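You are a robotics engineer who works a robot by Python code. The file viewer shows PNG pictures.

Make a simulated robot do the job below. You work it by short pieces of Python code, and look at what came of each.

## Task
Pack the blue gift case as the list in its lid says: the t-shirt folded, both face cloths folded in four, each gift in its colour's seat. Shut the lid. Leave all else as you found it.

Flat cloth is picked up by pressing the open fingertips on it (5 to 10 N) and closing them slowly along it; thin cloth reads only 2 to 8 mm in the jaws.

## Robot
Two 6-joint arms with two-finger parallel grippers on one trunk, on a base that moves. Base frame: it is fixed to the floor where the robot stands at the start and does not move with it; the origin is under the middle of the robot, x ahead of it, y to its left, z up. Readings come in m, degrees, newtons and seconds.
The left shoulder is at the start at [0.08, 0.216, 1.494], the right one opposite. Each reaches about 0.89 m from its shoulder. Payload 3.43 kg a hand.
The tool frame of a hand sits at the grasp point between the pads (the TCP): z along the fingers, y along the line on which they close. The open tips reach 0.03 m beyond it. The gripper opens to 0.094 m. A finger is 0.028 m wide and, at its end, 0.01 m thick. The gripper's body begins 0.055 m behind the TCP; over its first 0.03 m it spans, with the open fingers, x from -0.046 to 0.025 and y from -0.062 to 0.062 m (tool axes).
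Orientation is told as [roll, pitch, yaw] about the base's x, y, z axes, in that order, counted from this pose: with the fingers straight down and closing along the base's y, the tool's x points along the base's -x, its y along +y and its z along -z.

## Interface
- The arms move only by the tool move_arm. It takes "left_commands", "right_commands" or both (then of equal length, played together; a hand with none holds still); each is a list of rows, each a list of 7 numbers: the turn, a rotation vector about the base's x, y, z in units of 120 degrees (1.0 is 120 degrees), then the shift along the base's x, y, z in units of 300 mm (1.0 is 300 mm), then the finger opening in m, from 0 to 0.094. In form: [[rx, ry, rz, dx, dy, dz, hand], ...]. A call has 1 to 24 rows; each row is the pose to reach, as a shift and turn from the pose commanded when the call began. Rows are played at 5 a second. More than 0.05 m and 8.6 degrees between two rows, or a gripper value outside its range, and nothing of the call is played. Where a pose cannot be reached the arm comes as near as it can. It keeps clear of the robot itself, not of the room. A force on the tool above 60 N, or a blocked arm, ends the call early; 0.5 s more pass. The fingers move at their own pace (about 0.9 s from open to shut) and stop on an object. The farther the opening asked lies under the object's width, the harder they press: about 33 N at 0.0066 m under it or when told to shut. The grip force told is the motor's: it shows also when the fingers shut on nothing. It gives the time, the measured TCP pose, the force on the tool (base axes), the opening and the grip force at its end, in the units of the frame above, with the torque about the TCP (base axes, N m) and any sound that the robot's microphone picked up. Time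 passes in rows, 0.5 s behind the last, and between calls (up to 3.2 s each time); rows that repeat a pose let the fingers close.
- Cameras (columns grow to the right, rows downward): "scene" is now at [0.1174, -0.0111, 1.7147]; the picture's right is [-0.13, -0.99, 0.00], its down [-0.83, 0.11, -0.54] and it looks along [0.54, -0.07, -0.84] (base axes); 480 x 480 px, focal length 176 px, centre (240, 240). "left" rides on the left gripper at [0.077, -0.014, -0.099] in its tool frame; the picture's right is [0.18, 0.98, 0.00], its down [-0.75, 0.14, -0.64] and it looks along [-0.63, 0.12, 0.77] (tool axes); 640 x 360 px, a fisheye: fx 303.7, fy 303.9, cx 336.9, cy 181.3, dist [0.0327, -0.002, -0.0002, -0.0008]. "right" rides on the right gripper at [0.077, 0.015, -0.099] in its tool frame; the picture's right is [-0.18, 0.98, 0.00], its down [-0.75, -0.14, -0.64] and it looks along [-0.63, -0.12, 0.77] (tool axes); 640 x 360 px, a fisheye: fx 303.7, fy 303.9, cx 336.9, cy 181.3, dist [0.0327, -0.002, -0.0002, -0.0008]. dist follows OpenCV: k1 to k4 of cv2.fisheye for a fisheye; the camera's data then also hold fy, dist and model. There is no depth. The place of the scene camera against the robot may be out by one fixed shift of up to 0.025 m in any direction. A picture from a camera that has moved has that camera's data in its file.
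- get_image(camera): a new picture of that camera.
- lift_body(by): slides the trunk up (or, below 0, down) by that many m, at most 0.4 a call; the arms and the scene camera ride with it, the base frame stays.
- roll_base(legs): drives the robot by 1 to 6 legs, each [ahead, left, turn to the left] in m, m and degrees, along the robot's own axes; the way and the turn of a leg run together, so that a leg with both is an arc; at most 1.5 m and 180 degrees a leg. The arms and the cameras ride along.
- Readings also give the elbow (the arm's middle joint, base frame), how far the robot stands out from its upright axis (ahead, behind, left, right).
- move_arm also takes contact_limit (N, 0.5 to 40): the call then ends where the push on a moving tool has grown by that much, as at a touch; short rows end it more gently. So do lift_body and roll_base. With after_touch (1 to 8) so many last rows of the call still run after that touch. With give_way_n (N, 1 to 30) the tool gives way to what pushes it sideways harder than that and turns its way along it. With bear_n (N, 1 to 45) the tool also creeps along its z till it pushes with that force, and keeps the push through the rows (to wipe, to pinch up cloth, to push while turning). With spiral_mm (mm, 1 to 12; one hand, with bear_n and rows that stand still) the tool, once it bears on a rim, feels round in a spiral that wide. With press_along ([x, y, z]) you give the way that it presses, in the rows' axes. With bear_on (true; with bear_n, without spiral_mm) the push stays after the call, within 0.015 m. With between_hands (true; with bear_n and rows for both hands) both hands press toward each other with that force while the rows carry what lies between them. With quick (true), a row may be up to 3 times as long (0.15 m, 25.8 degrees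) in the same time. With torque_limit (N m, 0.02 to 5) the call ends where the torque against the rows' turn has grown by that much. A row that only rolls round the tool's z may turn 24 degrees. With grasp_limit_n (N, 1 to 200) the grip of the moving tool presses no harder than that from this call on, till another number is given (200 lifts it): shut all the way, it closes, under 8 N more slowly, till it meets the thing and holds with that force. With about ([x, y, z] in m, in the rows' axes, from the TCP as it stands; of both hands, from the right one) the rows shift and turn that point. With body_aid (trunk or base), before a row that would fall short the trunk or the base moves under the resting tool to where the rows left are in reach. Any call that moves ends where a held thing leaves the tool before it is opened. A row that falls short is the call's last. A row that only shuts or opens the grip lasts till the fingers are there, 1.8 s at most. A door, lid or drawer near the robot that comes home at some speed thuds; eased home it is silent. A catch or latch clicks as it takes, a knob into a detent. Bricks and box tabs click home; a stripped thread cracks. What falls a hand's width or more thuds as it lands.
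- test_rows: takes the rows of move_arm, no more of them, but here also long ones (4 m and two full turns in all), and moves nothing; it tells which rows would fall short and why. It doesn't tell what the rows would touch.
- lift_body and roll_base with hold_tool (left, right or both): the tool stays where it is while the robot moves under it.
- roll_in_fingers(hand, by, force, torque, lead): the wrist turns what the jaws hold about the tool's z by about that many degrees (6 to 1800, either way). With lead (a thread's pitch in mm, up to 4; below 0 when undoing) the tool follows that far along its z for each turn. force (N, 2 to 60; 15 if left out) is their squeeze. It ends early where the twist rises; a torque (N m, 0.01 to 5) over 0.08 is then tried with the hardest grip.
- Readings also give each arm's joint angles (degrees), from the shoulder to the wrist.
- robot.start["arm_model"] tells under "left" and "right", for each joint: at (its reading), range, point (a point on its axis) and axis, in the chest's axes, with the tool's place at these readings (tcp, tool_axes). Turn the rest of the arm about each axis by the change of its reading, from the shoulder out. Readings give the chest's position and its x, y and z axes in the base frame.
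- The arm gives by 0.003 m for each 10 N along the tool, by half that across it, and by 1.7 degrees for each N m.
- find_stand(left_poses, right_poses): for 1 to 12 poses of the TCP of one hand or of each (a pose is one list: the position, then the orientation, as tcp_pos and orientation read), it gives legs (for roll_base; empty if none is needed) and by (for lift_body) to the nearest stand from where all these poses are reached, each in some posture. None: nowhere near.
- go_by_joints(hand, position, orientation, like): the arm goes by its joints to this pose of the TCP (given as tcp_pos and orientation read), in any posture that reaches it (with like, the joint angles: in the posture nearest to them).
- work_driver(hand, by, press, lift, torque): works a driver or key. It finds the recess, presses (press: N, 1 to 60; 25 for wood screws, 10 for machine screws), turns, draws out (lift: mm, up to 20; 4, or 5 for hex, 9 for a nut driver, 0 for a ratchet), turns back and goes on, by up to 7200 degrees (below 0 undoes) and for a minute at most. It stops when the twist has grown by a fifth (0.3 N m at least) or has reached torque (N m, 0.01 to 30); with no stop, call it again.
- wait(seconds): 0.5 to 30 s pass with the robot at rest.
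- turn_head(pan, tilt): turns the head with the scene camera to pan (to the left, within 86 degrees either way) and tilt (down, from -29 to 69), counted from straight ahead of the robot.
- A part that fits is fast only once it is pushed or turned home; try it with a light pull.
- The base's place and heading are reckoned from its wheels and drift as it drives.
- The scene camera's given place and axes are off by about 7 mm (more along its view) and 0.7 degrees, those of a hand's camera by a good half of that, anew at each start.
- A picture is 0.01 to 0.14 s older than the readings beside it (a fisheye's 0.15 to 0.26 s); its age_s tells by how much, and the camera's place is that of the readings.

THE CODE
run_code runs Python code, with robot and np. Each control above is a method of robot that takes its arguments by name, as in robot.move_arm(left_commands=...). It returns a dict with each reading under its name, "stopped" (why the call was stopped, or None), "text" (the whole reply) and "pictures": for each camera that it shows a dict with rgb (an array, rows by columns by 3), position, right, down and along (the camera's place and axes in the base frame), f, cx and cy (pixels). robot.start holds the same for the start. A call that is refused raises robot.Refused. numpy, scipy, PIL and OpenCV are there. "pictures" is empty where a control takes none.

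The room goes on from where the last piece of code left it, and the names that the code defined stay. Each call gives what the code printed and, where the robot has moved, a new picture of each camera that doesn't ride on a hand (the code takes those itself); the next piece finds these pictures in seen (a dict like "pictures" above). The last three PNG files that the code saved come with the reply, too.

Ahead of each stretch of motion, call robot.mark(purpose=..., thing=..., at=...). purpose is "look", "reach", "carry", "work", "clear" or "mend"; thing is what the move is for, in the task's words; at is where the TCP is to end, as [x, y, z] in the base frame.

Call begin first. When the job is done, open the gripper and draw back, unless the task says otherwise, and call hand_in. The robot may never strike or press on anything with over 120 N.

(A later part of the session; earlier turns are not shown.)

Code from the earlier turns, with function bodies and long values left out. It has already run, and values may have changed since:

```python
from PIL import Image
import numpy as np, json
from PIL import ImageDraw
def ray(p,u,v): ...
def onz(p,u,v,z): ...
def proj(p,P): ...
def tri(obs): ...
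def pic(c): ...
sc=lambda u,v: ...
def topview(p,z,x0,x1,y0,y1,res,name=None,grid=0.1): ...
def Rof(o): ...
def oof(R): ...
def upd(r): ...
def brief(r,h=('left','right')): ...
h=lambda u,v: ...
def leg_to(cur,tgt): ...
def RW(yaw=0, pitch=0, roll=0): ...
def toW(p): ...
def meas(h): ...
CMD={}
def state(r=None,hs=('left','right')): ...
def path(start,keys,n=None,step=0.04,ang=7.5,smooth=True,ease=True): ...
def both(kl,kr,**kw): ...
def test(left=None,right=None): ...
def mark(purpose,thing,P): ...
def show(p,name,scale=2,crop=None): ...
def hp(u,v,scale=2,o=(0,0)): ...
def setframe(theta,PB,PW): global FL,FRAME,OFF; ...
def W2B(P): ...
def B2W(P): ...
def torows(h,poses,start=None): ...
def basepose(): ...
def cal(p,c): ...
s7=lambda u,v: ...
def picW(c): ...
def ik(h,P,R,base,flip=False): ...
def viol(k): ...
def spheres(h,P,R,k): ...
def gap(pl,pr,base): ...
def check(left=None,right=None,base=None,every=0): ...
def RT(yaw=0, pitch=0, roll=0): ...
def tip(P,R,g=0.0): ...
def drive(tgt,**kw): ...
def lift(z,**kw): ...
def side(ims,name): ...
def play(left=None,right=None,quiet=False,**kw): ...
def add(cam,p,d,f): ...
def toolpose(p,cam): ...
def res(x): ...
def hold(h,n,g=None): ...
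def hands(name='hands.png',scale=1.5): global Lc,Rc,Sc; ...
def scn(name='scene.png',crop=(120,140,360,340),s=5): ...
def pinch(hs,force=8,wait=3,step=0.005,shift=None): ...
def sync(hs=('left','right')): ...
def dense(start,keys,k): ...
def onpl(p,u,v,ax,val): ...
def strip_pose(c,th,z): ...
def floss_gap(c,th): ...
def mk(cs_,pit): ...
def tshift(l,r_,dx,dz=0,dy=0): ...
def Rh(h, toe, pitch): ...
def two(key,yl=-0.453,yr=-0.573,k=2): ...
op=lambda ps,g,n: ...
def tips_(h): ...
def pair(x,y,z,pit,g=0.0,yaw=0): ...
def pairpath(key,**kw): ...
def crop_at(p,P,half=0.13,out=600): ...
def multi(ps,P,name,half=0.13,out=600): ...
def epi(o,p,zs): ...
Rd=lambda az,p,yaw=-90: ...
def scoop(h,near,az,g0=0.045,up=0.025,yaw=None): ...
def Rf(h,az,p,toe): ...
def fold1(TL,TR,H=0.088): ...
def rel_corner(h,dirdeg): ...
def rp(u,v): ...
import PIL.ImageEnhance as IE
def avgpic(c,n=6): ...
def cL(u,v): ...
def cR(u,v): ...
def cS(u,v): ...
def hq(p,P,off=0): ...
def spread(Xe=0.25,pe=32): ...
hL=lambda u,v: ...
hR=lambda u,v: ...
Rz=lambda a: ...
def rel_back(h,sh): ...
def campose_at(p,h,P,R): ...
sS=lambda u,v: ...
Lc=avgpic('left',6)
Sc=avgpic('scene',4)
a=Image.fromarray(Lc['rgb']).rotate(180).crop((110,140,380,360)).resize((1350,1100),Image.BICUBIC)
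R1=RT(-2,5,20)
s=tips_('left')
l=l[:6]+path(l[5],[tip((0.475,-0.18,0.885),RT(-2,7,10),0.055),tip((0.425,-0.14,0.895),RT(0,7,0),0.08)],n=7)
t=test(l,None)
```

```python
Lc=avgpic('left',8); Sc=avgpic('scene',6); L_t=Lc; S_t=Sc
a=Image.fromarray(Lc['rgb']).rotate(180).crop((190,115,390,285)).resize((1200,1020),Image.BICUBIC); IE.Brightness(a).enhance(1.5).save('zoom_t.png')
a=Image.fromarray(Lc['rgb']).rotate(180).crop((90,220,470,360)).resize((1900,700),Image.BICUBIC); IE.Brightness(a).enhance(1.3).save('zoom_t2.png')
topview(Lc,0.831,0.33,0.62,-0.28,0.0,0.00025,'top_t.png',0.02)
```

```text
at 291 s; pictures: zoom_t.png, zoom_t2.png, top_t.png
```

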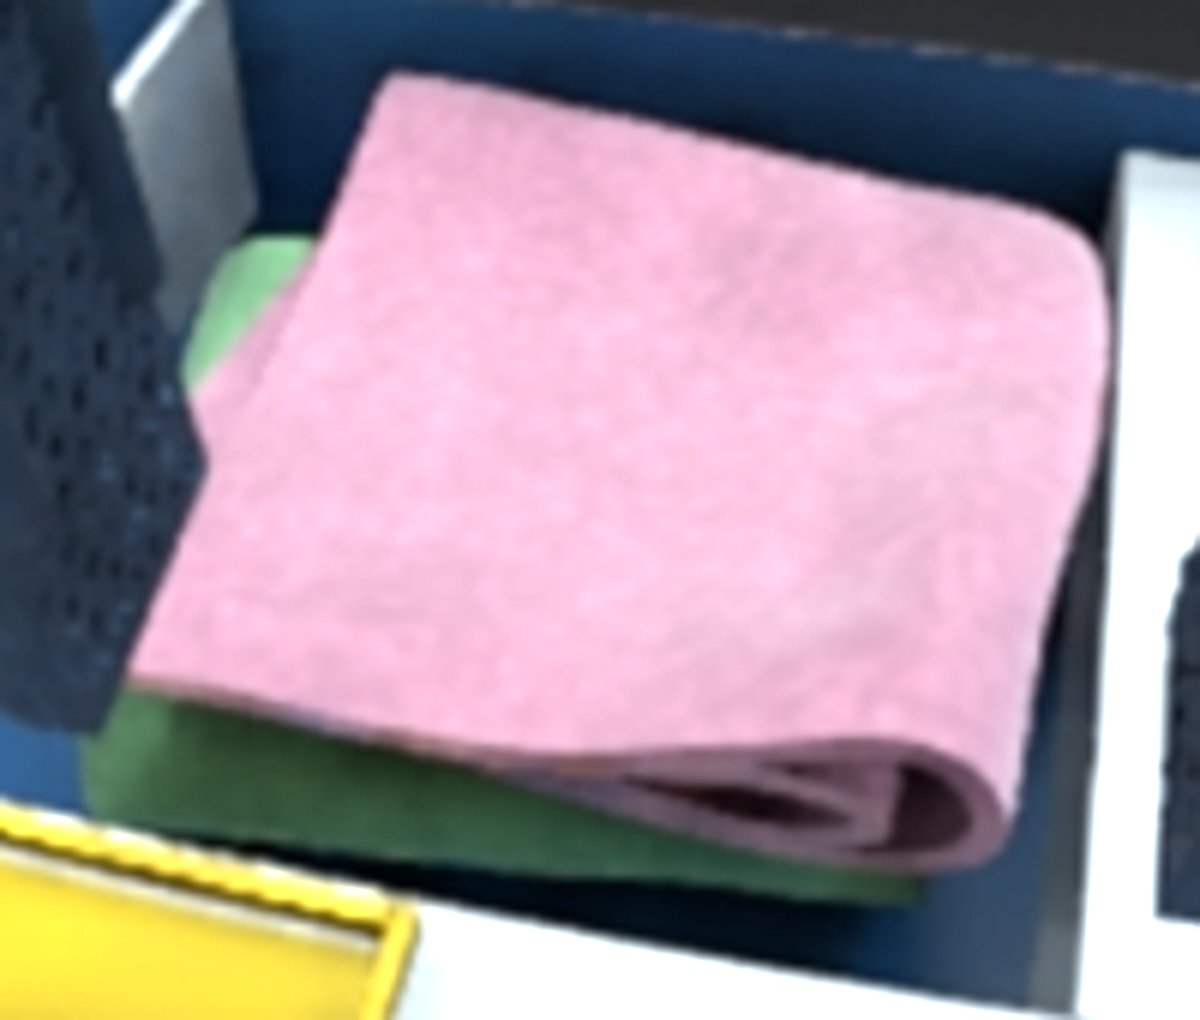

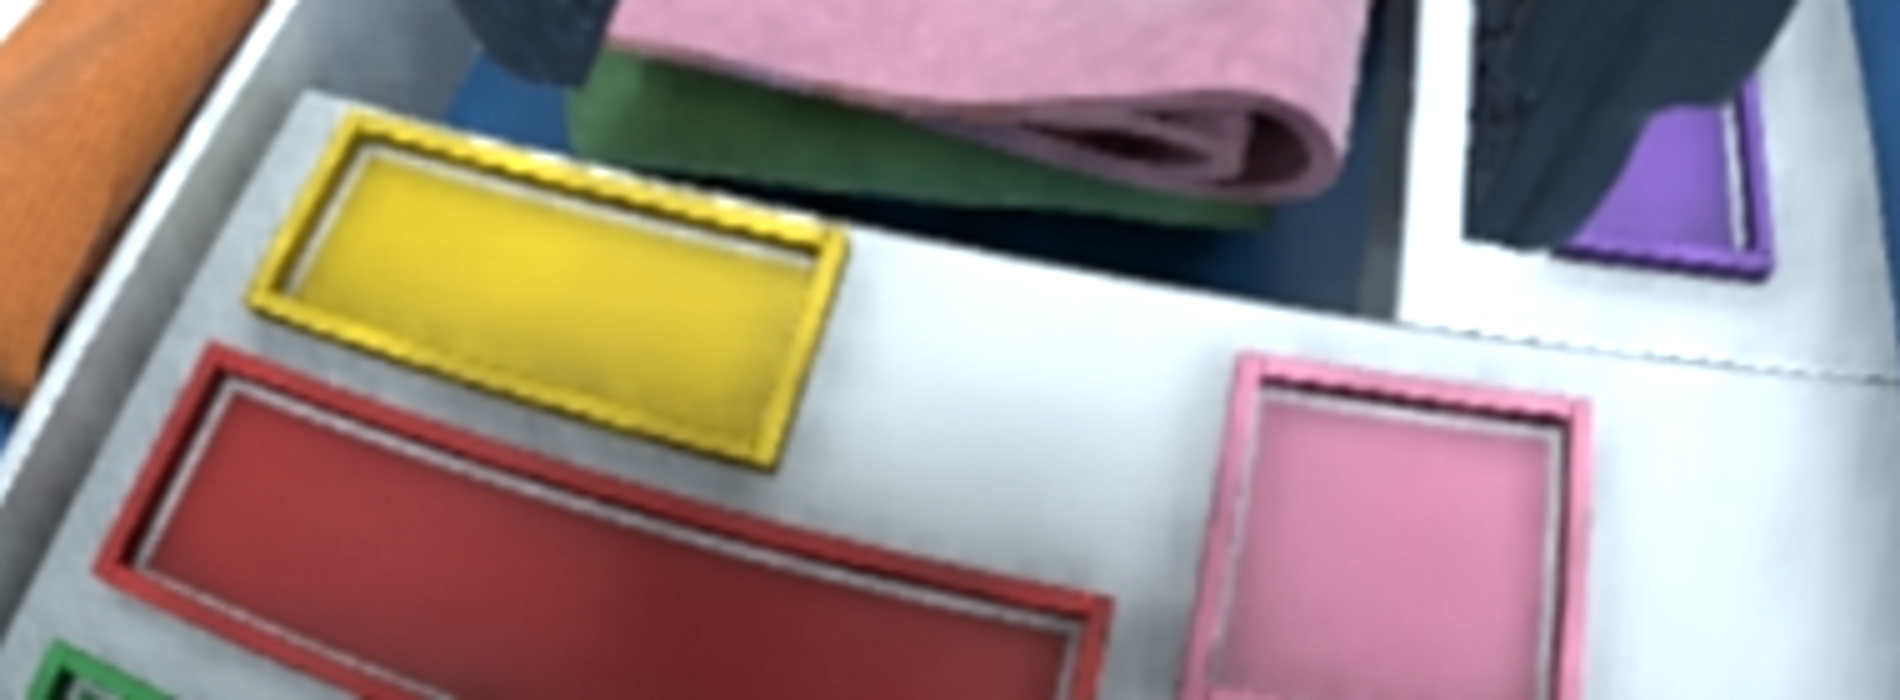

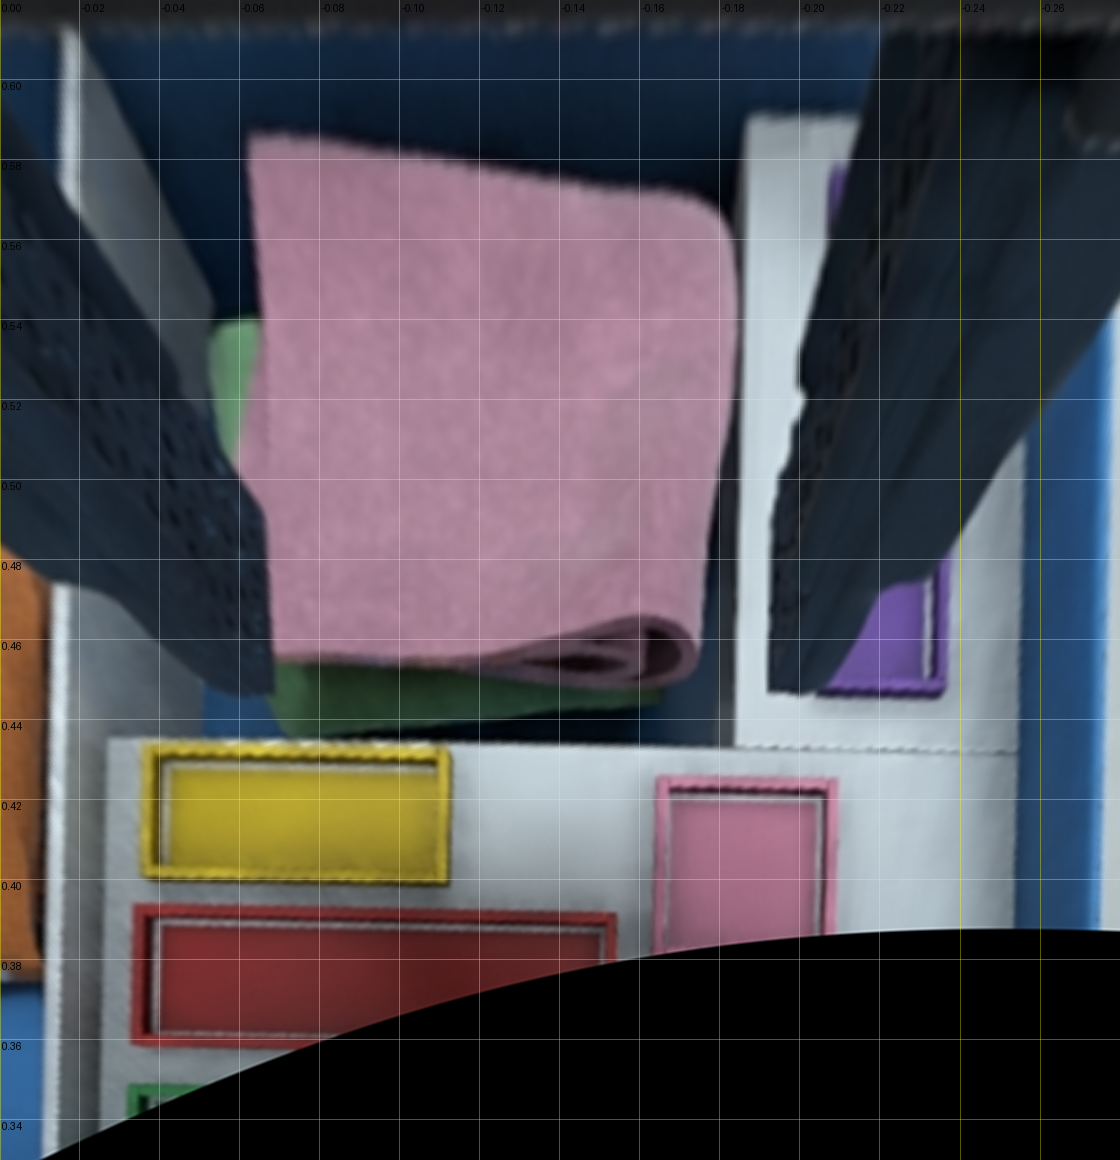

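```python
topview(S_t,0.79,0.0,0.32,-0.42,0.24,0.0004,'top_gifts.png',0.05)
import io,contextlib
def qcheck(l=None,r=None,base=None):
    with contextlib.redirect_stdout(io.StringIO()): return check(l,r,base)
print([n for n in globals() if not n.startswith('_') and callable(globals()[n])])
print(qcheck([tip((0.3,-0.1,0.83),RT(0))],None,(-0.165,-0.302,0,1.4)))
```

```text
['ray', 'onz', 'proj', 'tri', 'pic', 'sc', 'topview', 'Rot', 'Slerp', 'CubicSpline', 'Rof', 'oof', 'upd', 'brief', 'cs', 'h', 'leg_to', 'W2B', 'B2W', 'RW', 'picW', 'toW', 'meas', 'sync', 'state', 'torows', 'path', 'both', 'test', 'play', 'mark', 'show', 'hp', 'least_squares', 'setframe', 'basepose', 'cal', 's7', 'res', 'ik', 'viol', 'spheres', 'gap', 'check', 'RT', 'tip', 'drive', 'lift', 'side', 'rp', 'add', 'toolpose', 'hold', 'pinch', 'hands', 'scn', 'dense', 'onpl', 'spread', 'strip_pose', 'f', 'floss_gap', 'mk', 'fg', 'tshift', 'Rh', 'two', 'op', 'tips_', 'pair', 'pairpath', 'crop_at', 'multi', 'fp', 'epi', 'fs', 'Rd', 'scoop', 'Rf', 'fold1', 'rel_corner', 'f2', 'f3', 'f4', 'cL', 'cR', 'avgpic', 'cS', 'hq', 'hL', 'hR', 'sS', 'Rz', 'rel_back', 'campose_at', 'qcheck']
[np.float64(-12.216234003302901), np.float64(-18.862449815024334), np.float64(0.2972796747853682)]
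at 291 s; pictures: top_gifts.png
```

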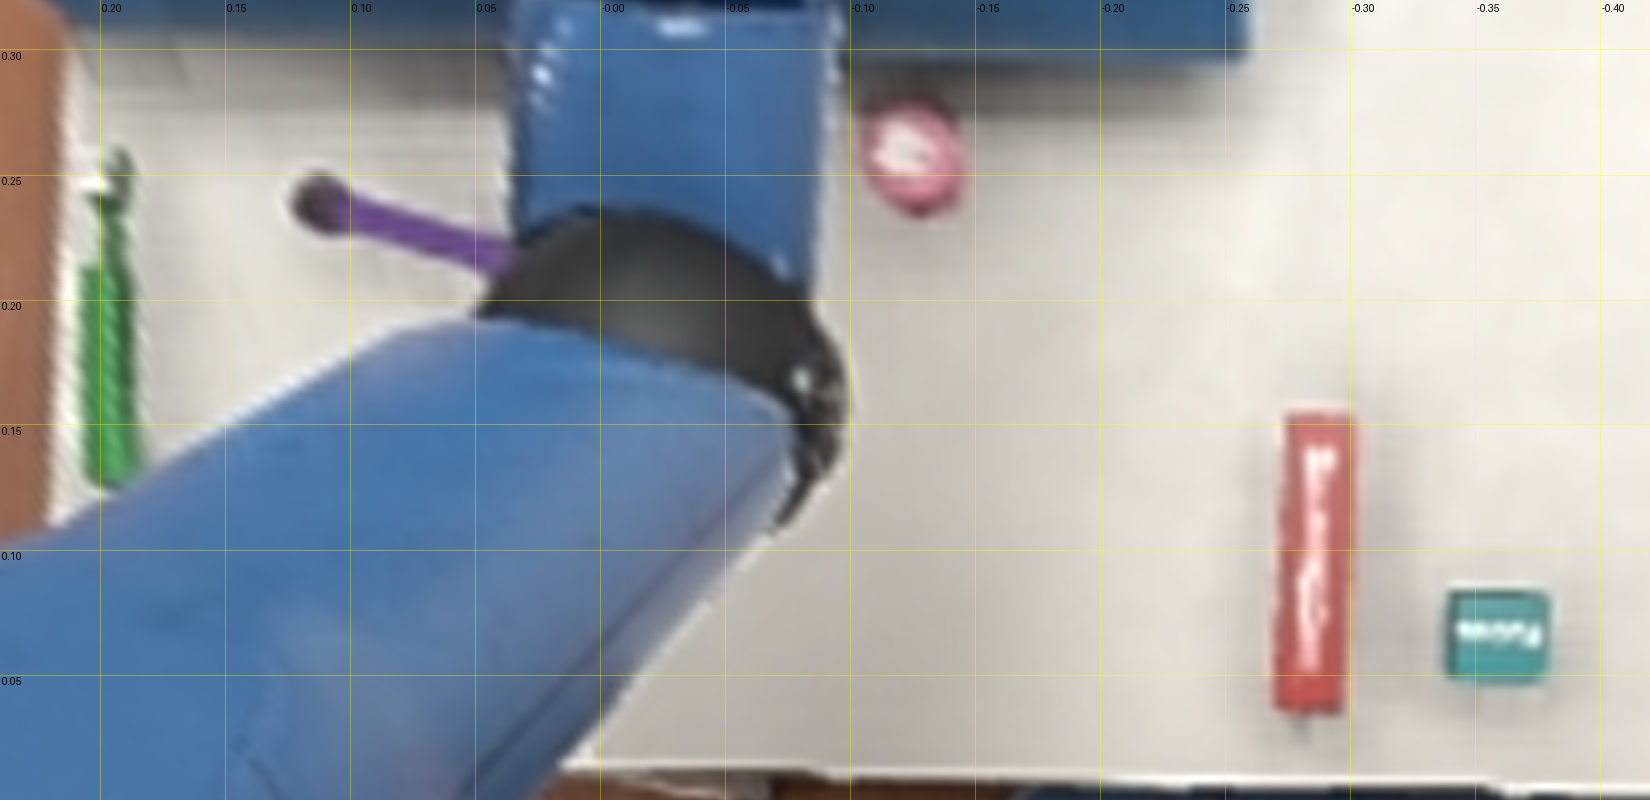

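```python
items={'brush pick':('left',(0.18,0.195,0.783),0),'brush seat':('left',(0.336,-0.105,0.832),-90),
'mirror pick':('left',(0.222,0.055,0.783),-107),'mirror seat':('left',(0.513,-0.222,0.832),0),
'timer pick':('left',(0.11,0.075,0.79),-10),'timer seat':('left',(0.416,-0.073,0.836),-90),
'stamp pick':('left',(0.25,-0.125,0.79),0),'stamp seat':('left',(0.403,-0.186,0.836),0),
'paste pick L':('left',(0.095,-0.285,0.79),0),'paste seat L':('left',(0.375,-0.094,0.836),-90),
'paste pick R':('right',(0.095,-0.285,0.79),0),'paste seat R':('right',(0.375,-0.094,0.836),90),
'floss pick':('right',(0.063,-0.36,0.787),0),'floss seat':('right',(0.34,-0.22,0.832),0),
'stamp pick R':('right',(0.25,-0.125,0.79),0),'stamp seat R':('right',(0.403,-0.186,0.836),0)}
zs=(1.32,1.36,1.40,1.44,1.48,1.52)
print(zs)
for n,(h,P,yaw) in items.items():
    row=[]
    for z in zs:
        v=[]
        for dz in(0,0.05 if 'seat' in n else 0.09):
            ps=[tip(np.array(P)+[0,0,dz],RT(yaw))]
            c=qcheck(ps if h=='left' else None,ps if h=='right' else None,(-0.165,-0.302,0,z)); v.append(c[0 if h=='left' else 1])
        row.append('%5.0f/%4.0f'%tuple(v))
    print('%-14s'%n,*row)
```

```text
(1.32, 1.36, 1.4, 1.44, 1.48, 1.52)
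brush pick        -6/   9   -13/   2   -21/  -5   -28/ -12   -29/ -19   -17/ -26
brush seat         0/   9    -6/   2   -13/  -5   -21/ -12   -28/ -19   -22/ -26
mirror pick       -5/  11   -12/   4   -20/  -3   -27/ -11   -34/ -18   -28/ -25
mirror seat       -5/ -12     2/  -6     9/   0    17/   7    26/  15    35/  24
timer pick        -5/  13   -12/   5   -19/  -3   -26/ -10   -34/ -18   -41/ -25
timer seat        -5/   3   -12/  -3   -19/ -10   -21/ -17   -11/ -23    -1/ -14
stamp pick        -4/  13   -11/   5   -18/  -2   -26/  -9   -33/ -17   -30/ -24
stamp seat        -5/   3   -11/  -3   -18/ -10   -22/ -17   -12/ -24    -2/ -15
paste pick L      -4/  13   -12/   5   -19/  -2   -26/ -10   -33/ -17   -41/ -24
paste seat L      -1/   7    -8/   0   -15/  -6   -22/ -13   -24/ -21   -13/ -26
paste pick R      -4/  13   -11/   6   -18/  -2   -26/  -9   -33/ -17   -40/ -24
paste seat R      -1/  -7     6/  -2    13/   4    21/  11    29/  18    38/  27
floss pick        -7/  12   -14/   3   -21/  -5   -28/ -13   -35/ -20   -42/ -27
floss seat        -7/   0   -14/  -6   -22/ -13   -14/ -20    -5/ -17     6/  -7
stamp pick R     -14/   0   -22/  -6   -15/ -13    -5/ -20     5/ -17    16/  -8
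stamp seat R     -14/  -9    -7/ -15     0/  -9     8/  -2    17/   6    27/  15
at 291 s; pictures: none, as the robot has not moved
```

```python
ks=[tip((0.33,-0.04,0.892),RT(32,15),0.06),tip((0.245,0.035,0.868),RT(63,15),0.045),tip((0.221,0.05,0.825),RT(73,6),0.04)]
l=path(CMD['left'],ks,step=0.032)
print(len(l),check(l,None,every=2)); t=test(l,None); print(t)
if 'every row is in reach' in t:
    mark('reach','purple gift (dental mirror)',(0.222,0.055,0.812)); play(l); hands('hands_u.png')
    Lc=avgpic('left',5); L_u=Lc; S_u=avgpic('scene',5)
    topview(Lc,0.788,0.15,0.30,-0.03,0.17,0.0002,'top_u.png',0.02)
```

```text
0 [ 0.4  -0.12  0.92] [  -4.   22.   99.    0. -112.   -9.] 0.499 | [ 0.2  -0.71  0.92] [  52.   -6.  128.   31. -107. -126.] 0.366 gap 0.311 el z 1.00 0.96
2 [ 0.36 -0.08  0.92] [   1.   14.  110.   -1. -112.  -18.] 0.451 | [ 0.2  -0.71  0.92] [  52.   -6.  128.   31. -107. -126.] 0.366 gap 0.314 el z 0.98 0.96
4 [ 0.32 -0.04  0.92] [   8.    6.  120.   -2. -111.  -27.] 0.406 | [ 0.2  -0.71  0.92] [  52.   -6.  128.   31. -107. -126.] 0.366 gap 0.315 el z 0.96 0.96
6 [0.27 0.01 0.91] [  17.   -0.  126.   -5. -111.  -35.] 0.379 | [ 0.2  -0.71  0.92] [  52.   -6.  128.   31. -107. -126.] 0.366 gap 0.315 el z 0.96 0.96
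8 [0.23 0.04 0.89] [  25.   -5.  127.   -6. -109.  -42.] 0.373 | [ 0.2  -0.71  0.92] [  52.   -6.  128.   31. -107. -126.] 0.366 gap 0.313 el z 0.96 0.96
10 [0.22 0.05 0.85] [  26.   -4.  120.   -3. -110.  -48.] 0.407 | [ 0.2  -0.71  0.92] [  52.   -6.  128.   31. -107. -126.] 0.366 gap 0.313 el z 0.96 0.96
worst violation L -0.3 R -5.5, gap 0.311
11 [np.float64(-0.3365475915681202), np.float64(-5.5472563368758045), np.float64(0.3109275183510935)]
every row is in reach
t 293.6 stopped: None []
  left [0.2163 0.0513 0.852 ] yaw 73.3 pitch 1.5 roll -5.4 F [-1.3 -1.2  1.2] w 0.0404 ff 0.2 q [26.2, -4.4, 0.0, 119.4, 2.8, -109.9, 48.2]
at 294 s; pictures: scene, hands_u.png, top_u.png
```

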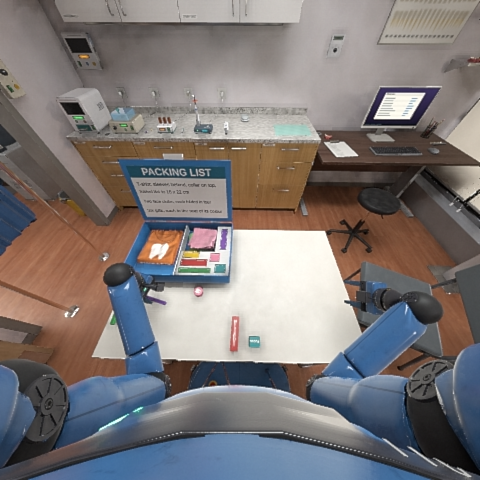

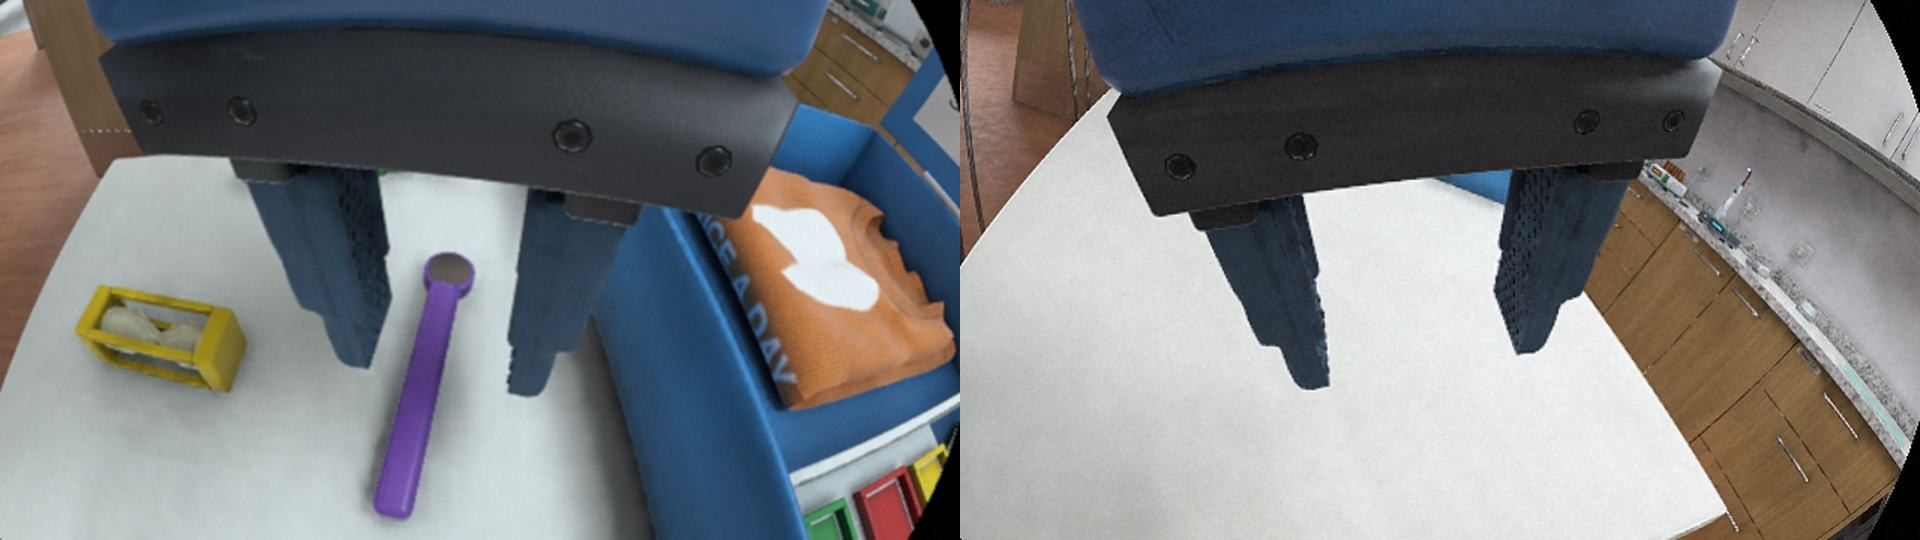

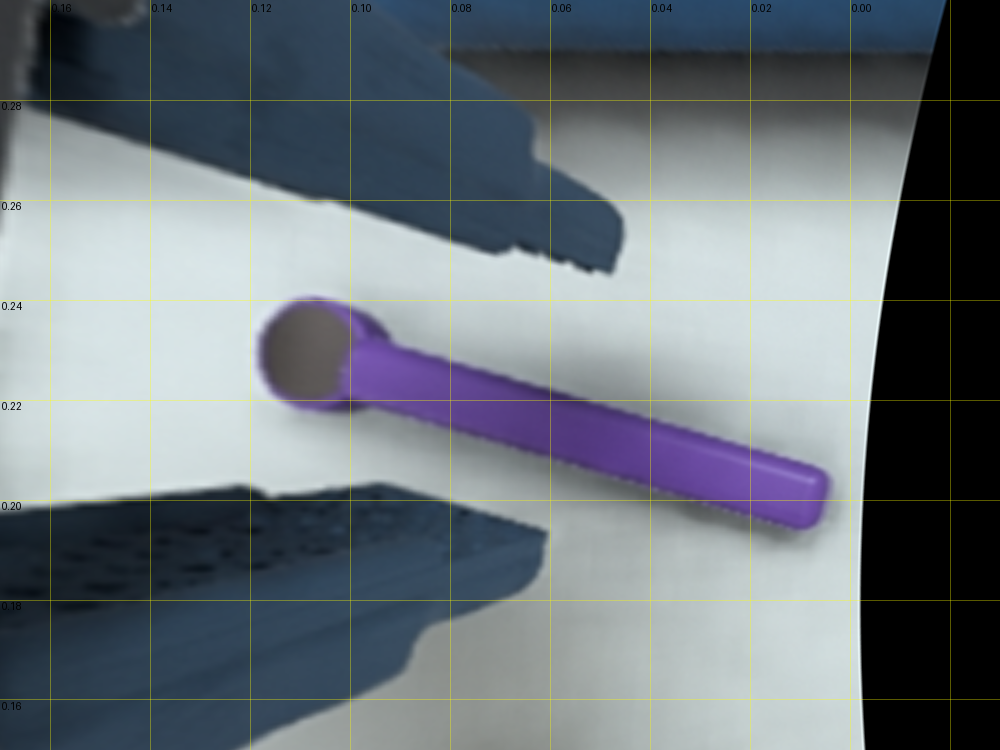

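```python
def oldL(name,P,ypr):
    q=campose_at(L_u,'left',np.array(P),RW(*ypr)); q['rgb']=np.array(Image.open(name).convert('RGB').crop((0,0,960,540)).resize((640,360),Image.LANCZOS).rotate(180)); return q
OL={'p':oldL('hands_p.png',[0.5148,-0.0587,0.8582],(0.1,4.8,-11.6)),'q':oldL('hands_q.png',[0.5095,-0.0517,0.8511],(-2.2,5.4,-7.8)),'r':oldL('hands_r.png',[0.507,0.0175,0.962],(-2.3,7.9,4.6)),'s':oldL('hands_s.png',[0.5091,-0.1601,0.8597],(-3.2,4.3,17.5)),'m':oldL('hands_m.png',[0.31,-0.4219,0.894],(10.5,10.2,-14.0)),'o':oldL('hands_o.png',[0.3152,-0.5139,0.9326],(-0.9,1.8,0.4))}
side([topview(p,0.831,0.43,0.61,-0.27,-0.19,0.00022,None,0.01) for p in(OL['q'],OL['r'],OL['s'],L_t,S_u)],'seat_purple.png')
side([topview(p,0.831,0.30,0.45,-0.27,-0.01,0.0003,None,0.02) for p in(OL['m'],OL['o'])],'seat_others.png')
P,R=meas('left')[:2]
im=Image.fromarray(L_u['rgb']).rotate(180).resize((1920,1080),Image.BICUBIC); d=ImageDraw.Draw(im)
for sy in(-1,1):
    for sx in(-1,1):
        for z,t in((0.03,0),(0.03,0.01),(0.0,0)):
            u,v=(np.array([639,359])-proj(L_u,P+R@np.array([sx*0.014,sy*(0.0202+t),z]))+0.5)*3; d.ellipse([u-3,v-3,u+3,v+3],fill=(255,0,0) if t==0 else (255,255,0))
im.crop((450,400,1350,900)).resize((1620,900),Image.BICUBIC).save('fing.png')
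```

```text
at 294 s; pictures: seat_purple.png, seat_others.png, fing.png
```

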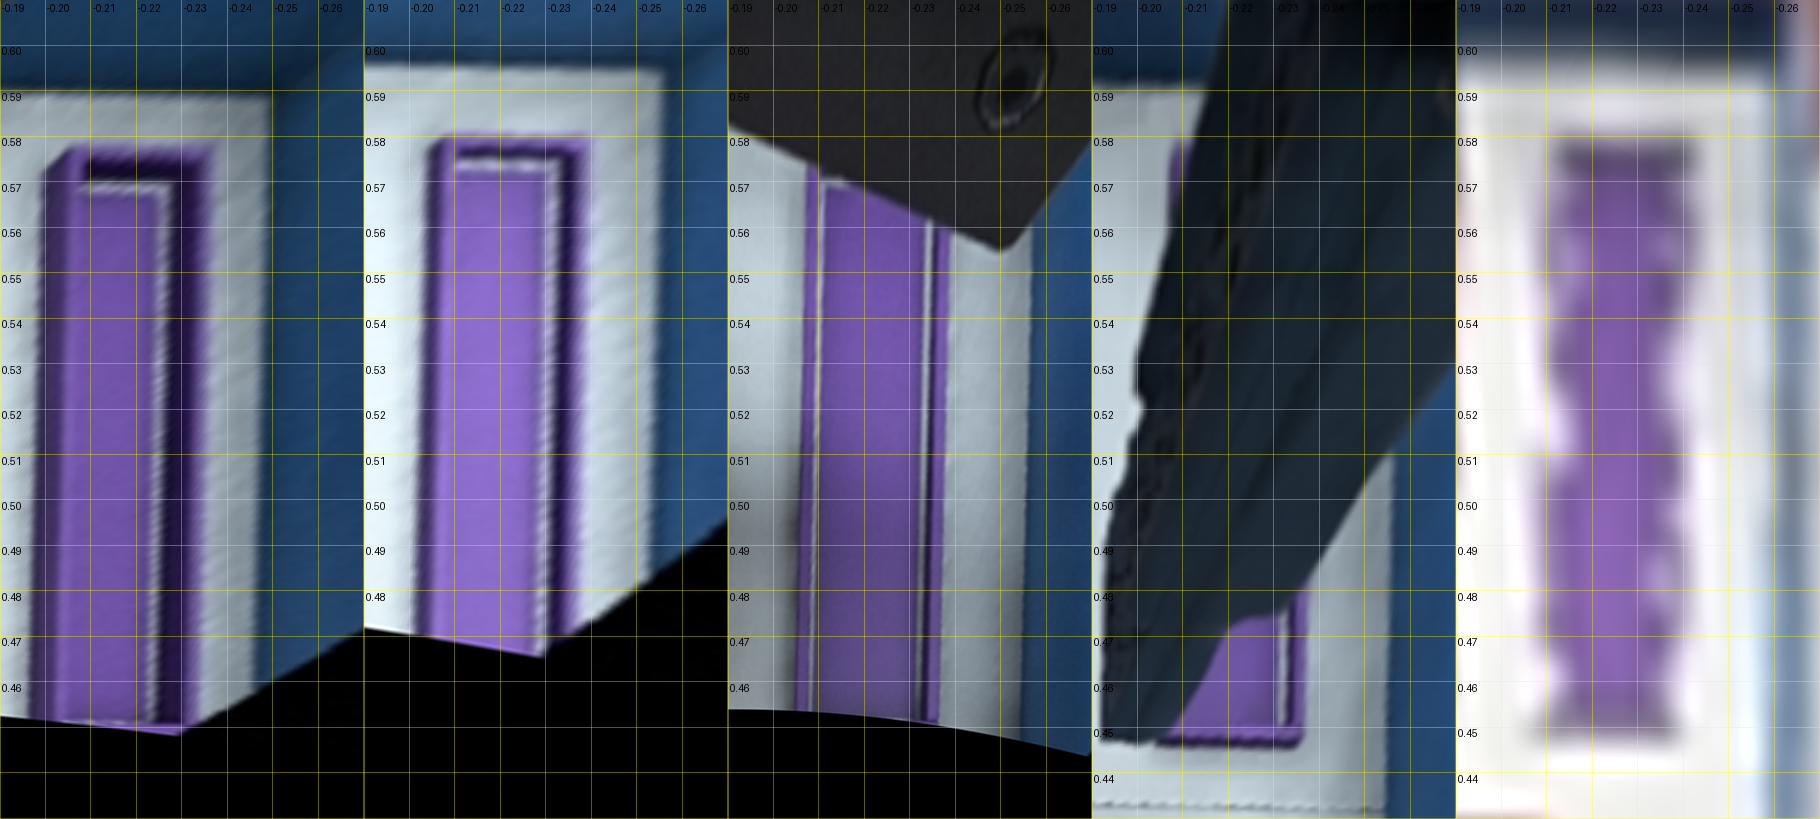

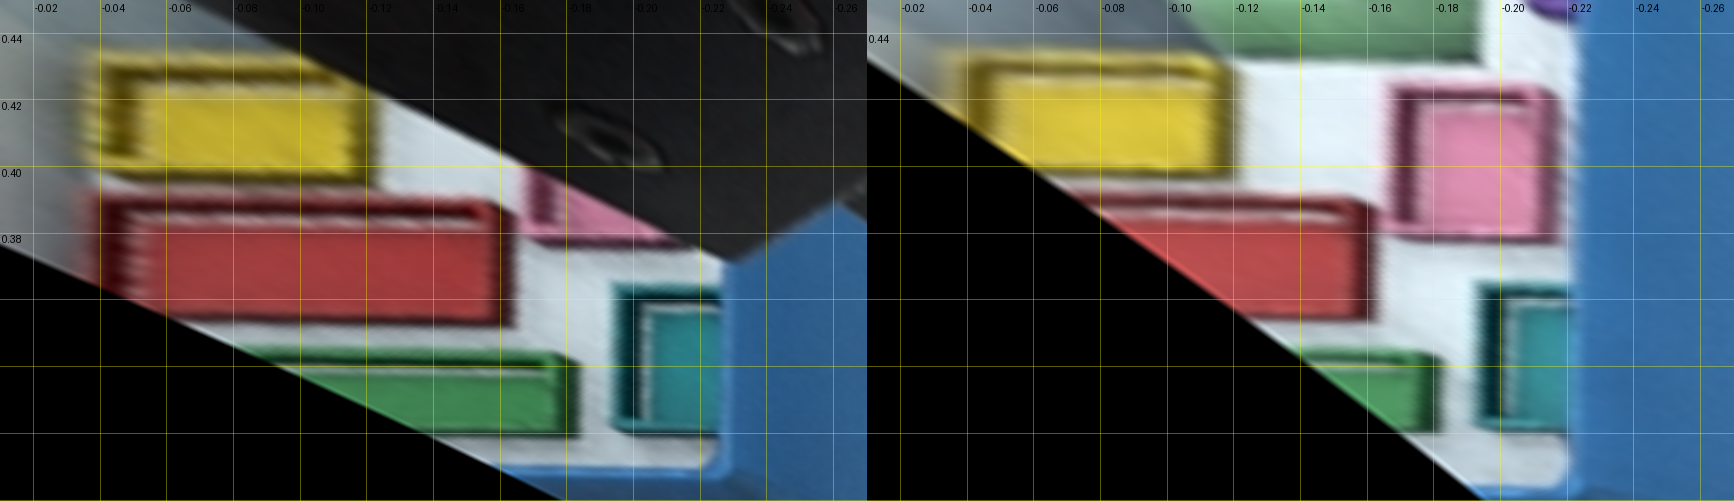

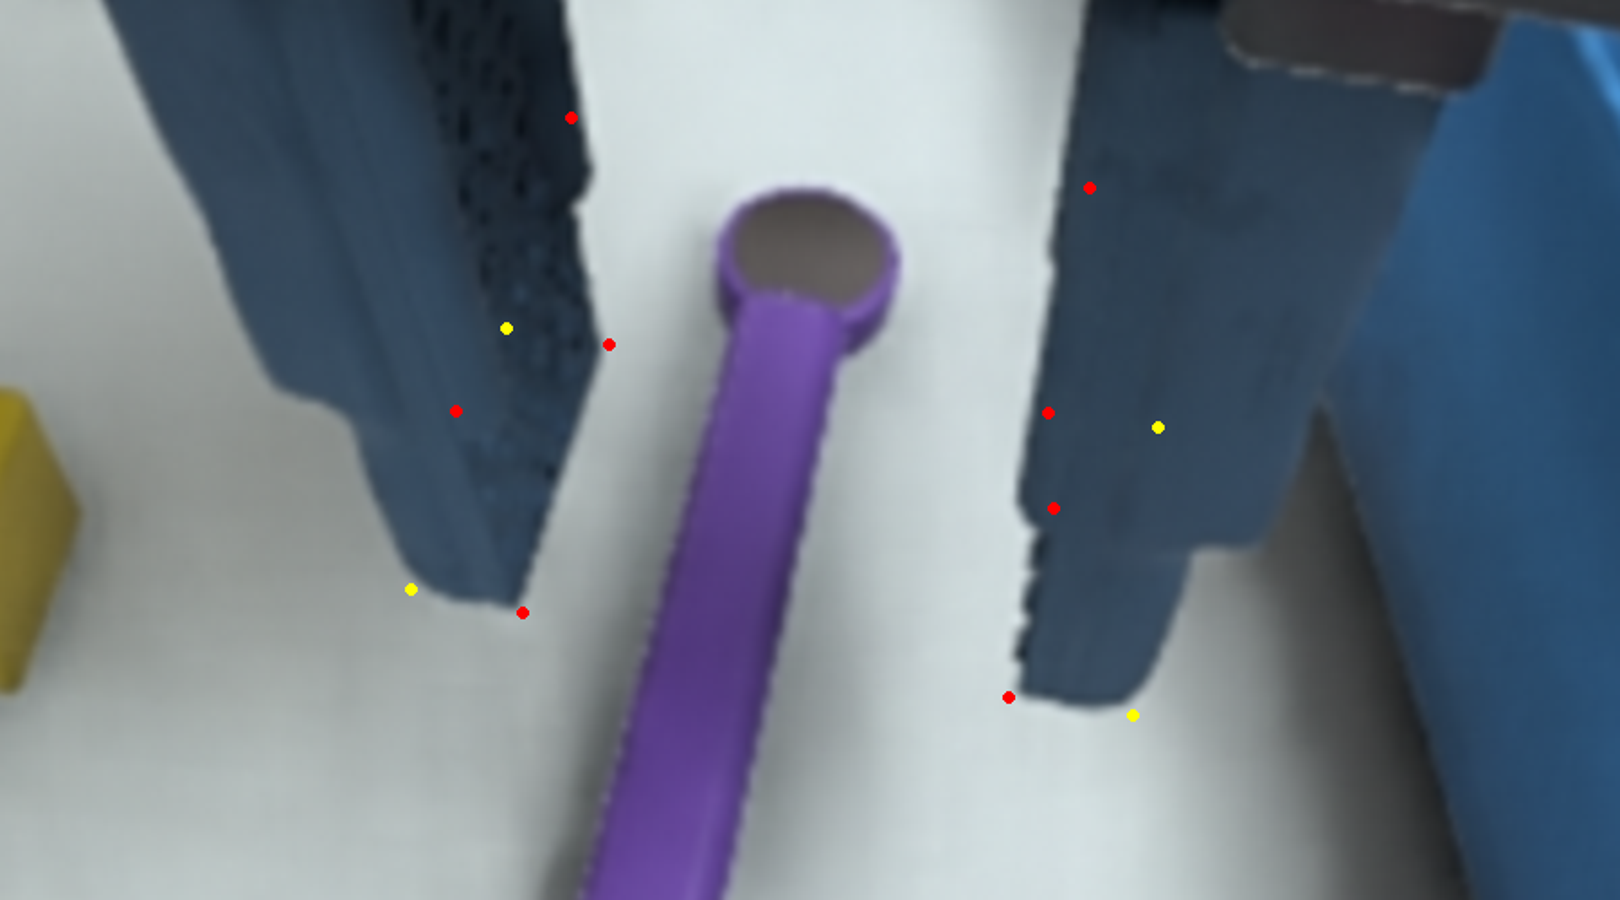

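```python
az=74.3; u=np.array([np.cos(np.radians(az)),np.sin(np.radians(az)),0]); G=np.array([0.2162,0.062,0.7835])-0.005*u; Rg=RT(az)
l=path(CMD['left'],[tip(G+[0,0,0.015],RT(az,0.5),0.034),tip(G,Rg,0.03)],n=4); l+=[tip(G,Rg,0.03),tip(G,Rg,0.0)]
print(check(l,None)); t=test(l,None); print(t)
if 'every row is in reach' in t:
    mark('reach','purple gift (dental mirror)',l[-1][0]); play(l,grasp_limit_n=15); hands('hands_v.png')
```

```text
worst violation L -2.8 R -5.5, gap 0.313
[np.float64(-2.767026097092767), np.float64(-5.535912637904644), np.float64(0.3133090117154917)]
every row is in reach
t 295.9 stopped: None []
  left [0.2135 0.0587 0.811 ] yaw 74.2 pitch -0.2 roll 0.3 F [ 0.2 -1.   2. ] w 0.0132 ff 13.6 q [25.9, -2.9, 0.0, 110.4, 0.0, -107.9, 48.4]
at 296 s; pictures: scene, hands_v.png
```

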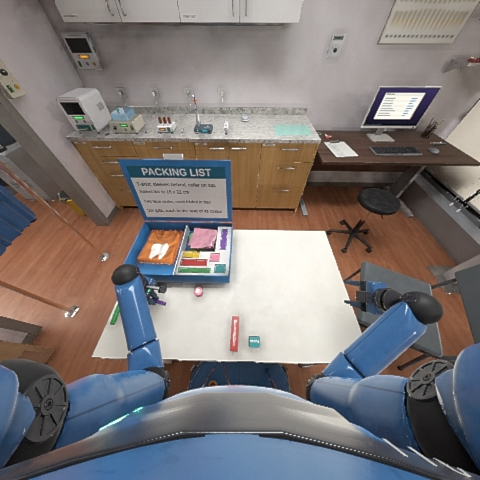

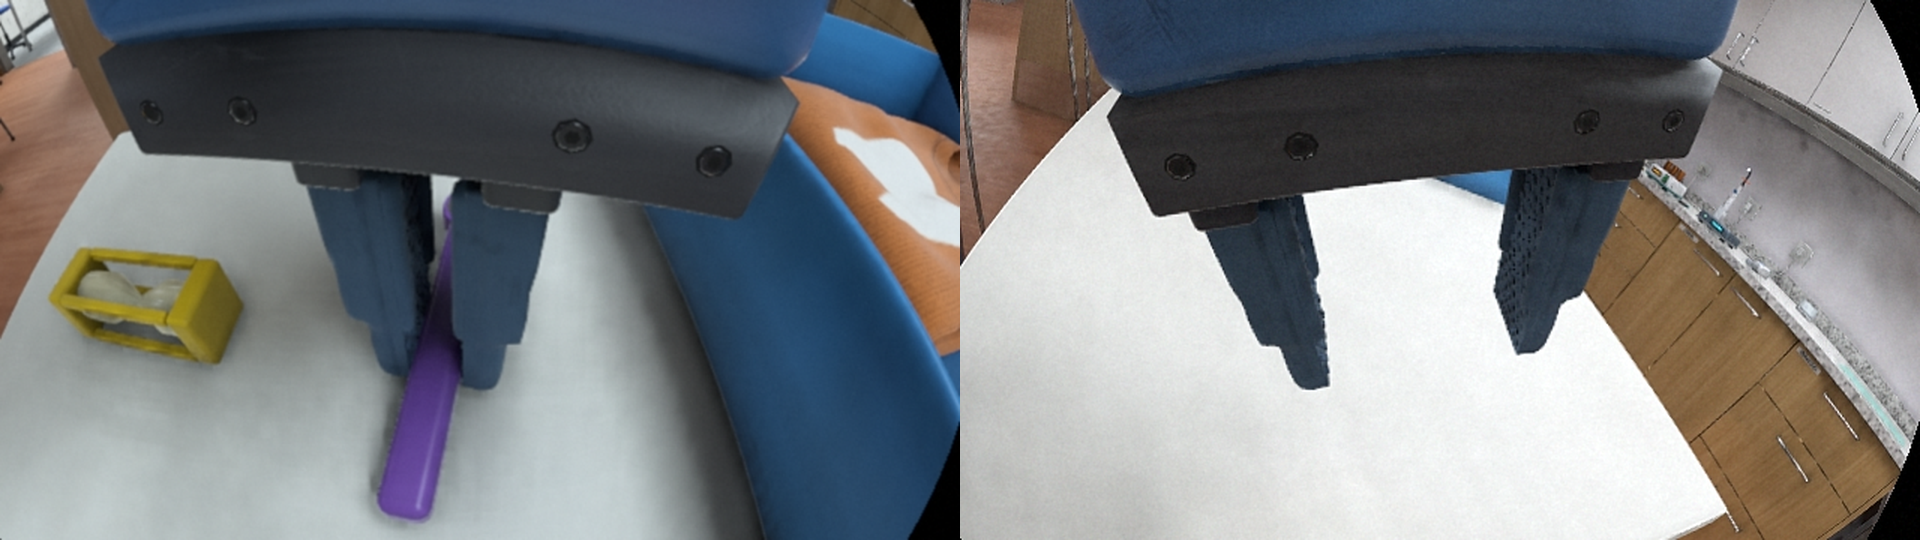

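```python
L_v=avgpic('left',5); print(CMD['left'][0]-meas('left')[0])
def resync(h):
    P,R=meas(h)[:2]; CMD[h]=(np.array(P),np.array(R),CMD[h][2])
resync('left'); s=tips_('left')
ks=[tip(s+[0,0,0.03],RT(az,4)),tip((0.235,0.04,0.866),RT(66,15)),tip((0.30,-0.03,0.893),RT(45,17)),tip((0.39,-0.125,0.89),RT(18,10)),tip((0.475,-0.198,0.875),RT(3,3)),tip((0.508,-0.222,0.848),RT(-1.1,0))]
l=path(CMD['left'],ks,step=0.033)
print(len(l),check(l,None)); t=test(l,None); print(t)
if 'every row is in reach' in t:
    mark('carry','purple gift (dental mirror)',(0.509,-0.222,0.862)); play(l); hands('hands_w.png')
```

```text
[ 0.00131734 -0.00152724  0.0025    ]
worst violation L -1.1 R -5.5, gap 0.303
15 [np.float64(-1.062214881213336), np.float64(-5.535912637904644), np.float64(0.3026687138682839)]
every row is in reach
t 299.5 stopped: None []
  left [ 0.5076 -0.2225  0.8786] yaw -0.9 pitch -0.0 roll 0.1 F [-0.   1.7 -1.3] w 0.0132 ff 13.7 q [-13.0, 46.5, 0.0, 47.6, -0.1, -94.2, 12.1]
at 300 s; pictures: scene, hands_w.png
```

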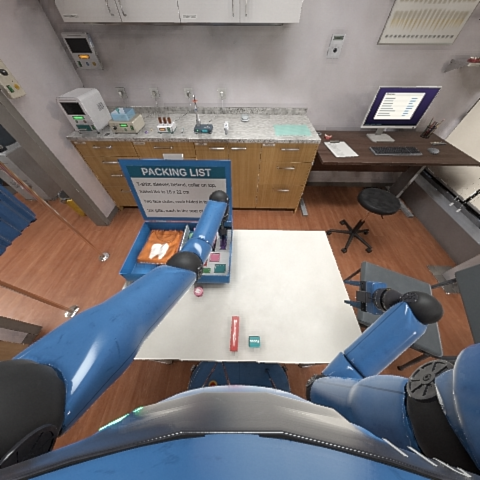

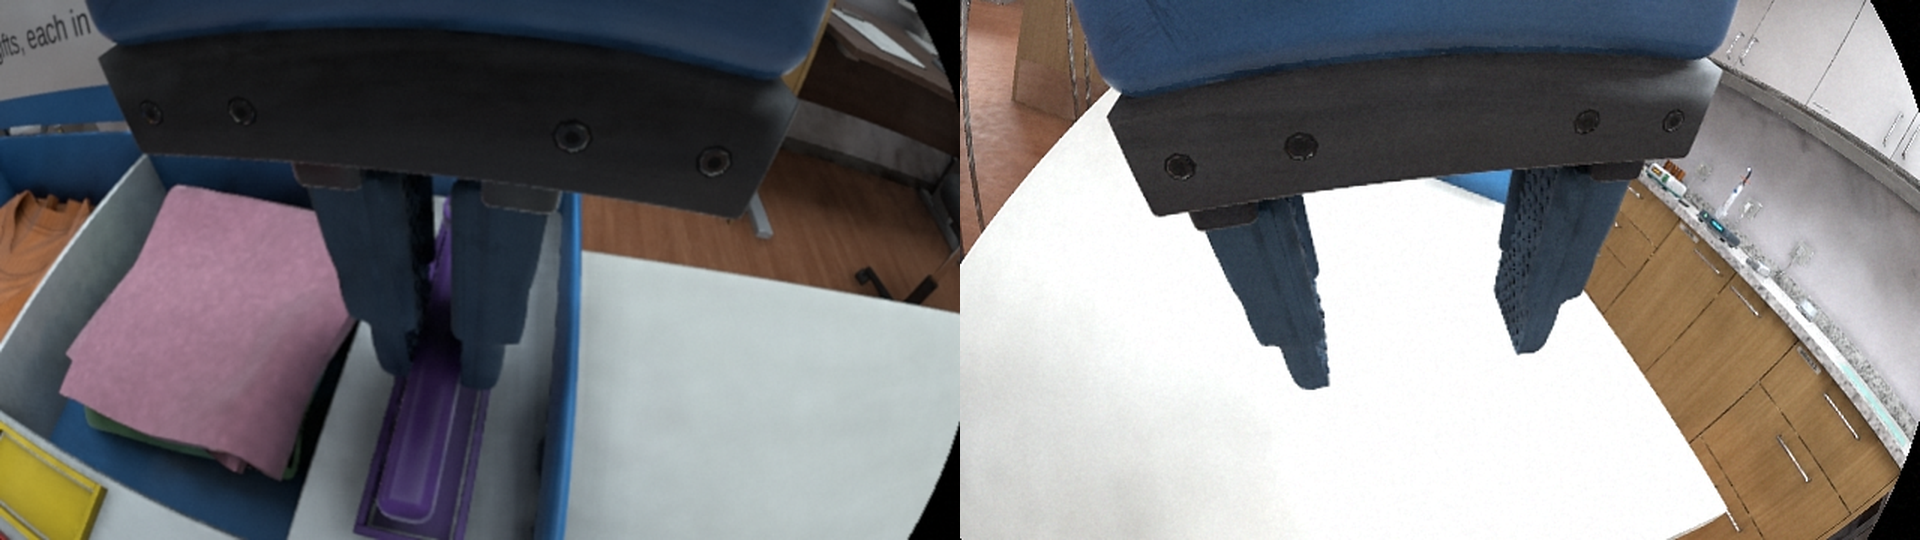

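```python
Lc=avgpic('left',8); L_w=Lc; br=lambda im,k=1.7:IE.Brightness(im).enhance(k)
side([br(topview(Lc,0.830,0.44,0.52,-0.25,-0.195,0.0001,None,0.01),2.2),br(topview(Lc,0.8495,0.44,0.52,-0.25,-0.195,0.0001,None,0.01),2.2),br(topview(Lc,0.828,0.43,0.61,-0.2,-0.02,0.000225,None,0.02))],'top_w.png')
```

```text
at 300 s; pictures: top_w.png
```

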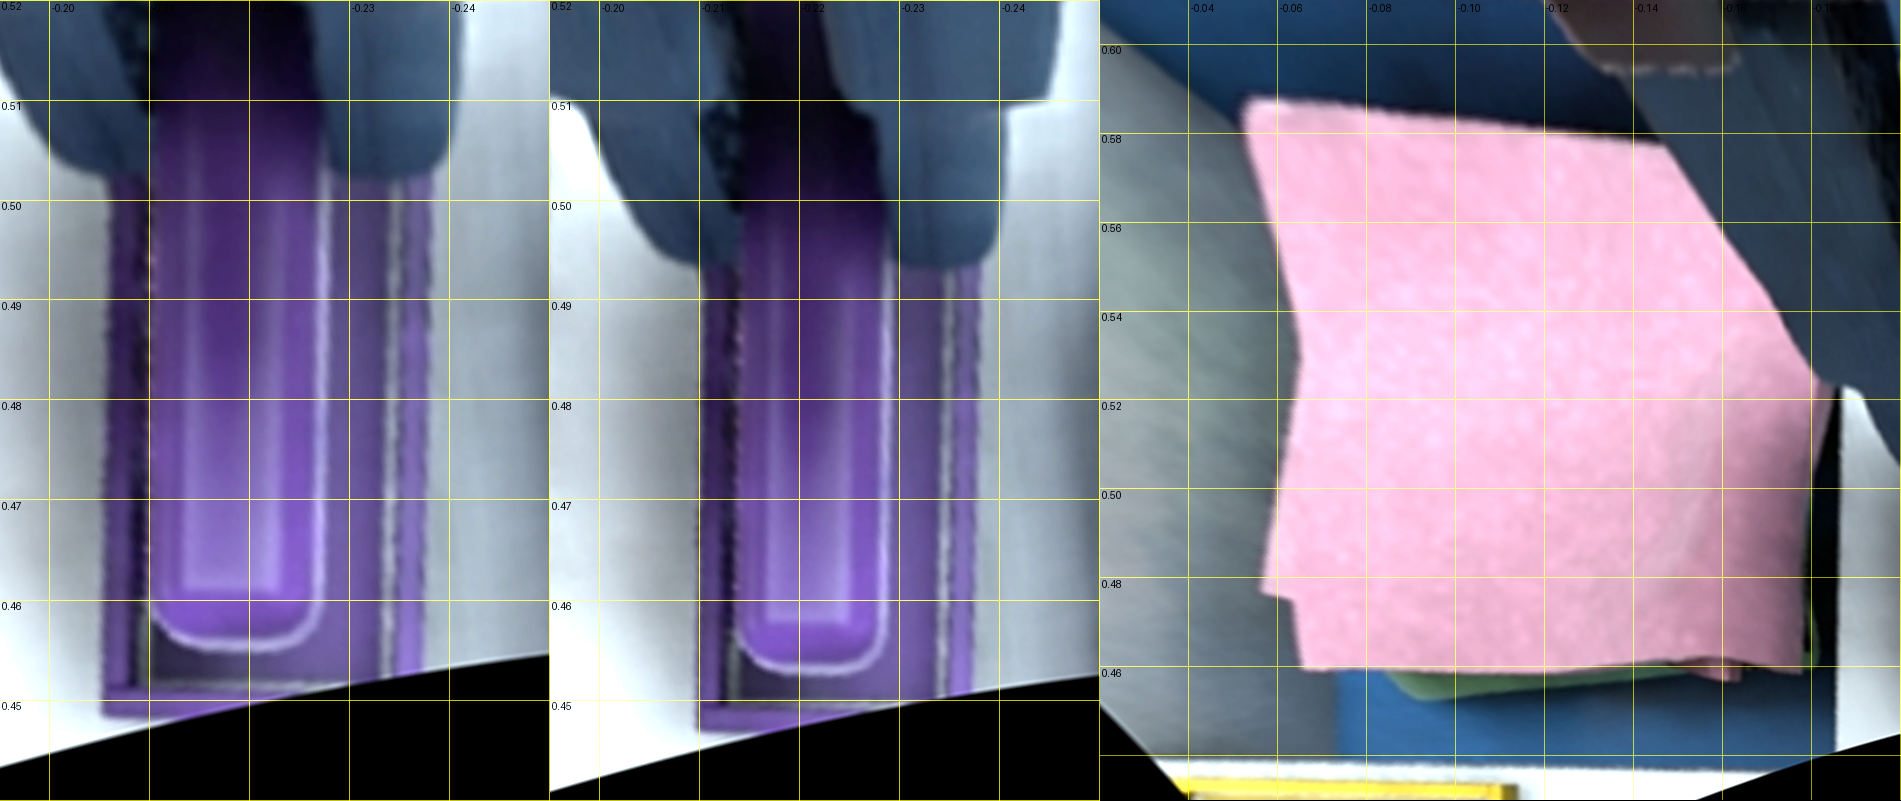

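```python
resync('left'); Rg=RT(-1.1); G=np.array([0.5098,-0.2221,0.8318])
l=[tip(G+[0,0,0.008],Rg,0),tip(G+[0,0,0.002],Rg,0),tip(G,Rg,0),tip(G,Rg,0),tip(G,Rg,0.021),tip(G,Rg,0.021),tip(G+[0,0,0.008],Rg,0.021),tip(G+[-0.003,0.001,0.028],Rg,0.022)]
l+=path(l[-1],[tip((0.47,-0.2,0.878),RT(0,3),0.045),tip((0.40,-0.175,0.88),RT(0,8),0.06)],n=5)
print(len(l),check(l,None)); t=test(l,None); print(t)
if 'every row is in reach' in t:
    mark('carry','purple gift (dental mirror)',tip(G,Rg)[0]); play(l[:4])
    mark('clear','purple gift (dental mirror)',l[-1][0]); play(l[4:]); hands('hands_x.png')
```

```text
worst violation L -2.5 R -5.6, gap 0.303
13 [np.float64(-2.5406307509938415), np.float64(-5.559585901311749), np.float64(0.30279529894565194)]
every row is in reach
t 300.6 stopped: None []
  left [ 0.5107 -0.2218  0.8621] yaw -0.8 pitch 0.2 roll 0.1 F [-0.6  1.4  1.8] w 0.0132 ff 13.8 q [-12.8, 47.4, 0.0, 42.9, -0.1, -90.2, 12.1]
t 303.2 stopped: None []
  left [ 0.3958 -0.1744  0.9093] yaw 0.0 pitch 8.1 roll -0.3 F [-0.7 -0.   0.4] w 0.0596 ff 0.0 q [-10.9, 20.6, 0.0, 97.8, -1.4, -110.4, 10.4]
at 303 s; pictures: scene, hands_x.png
```

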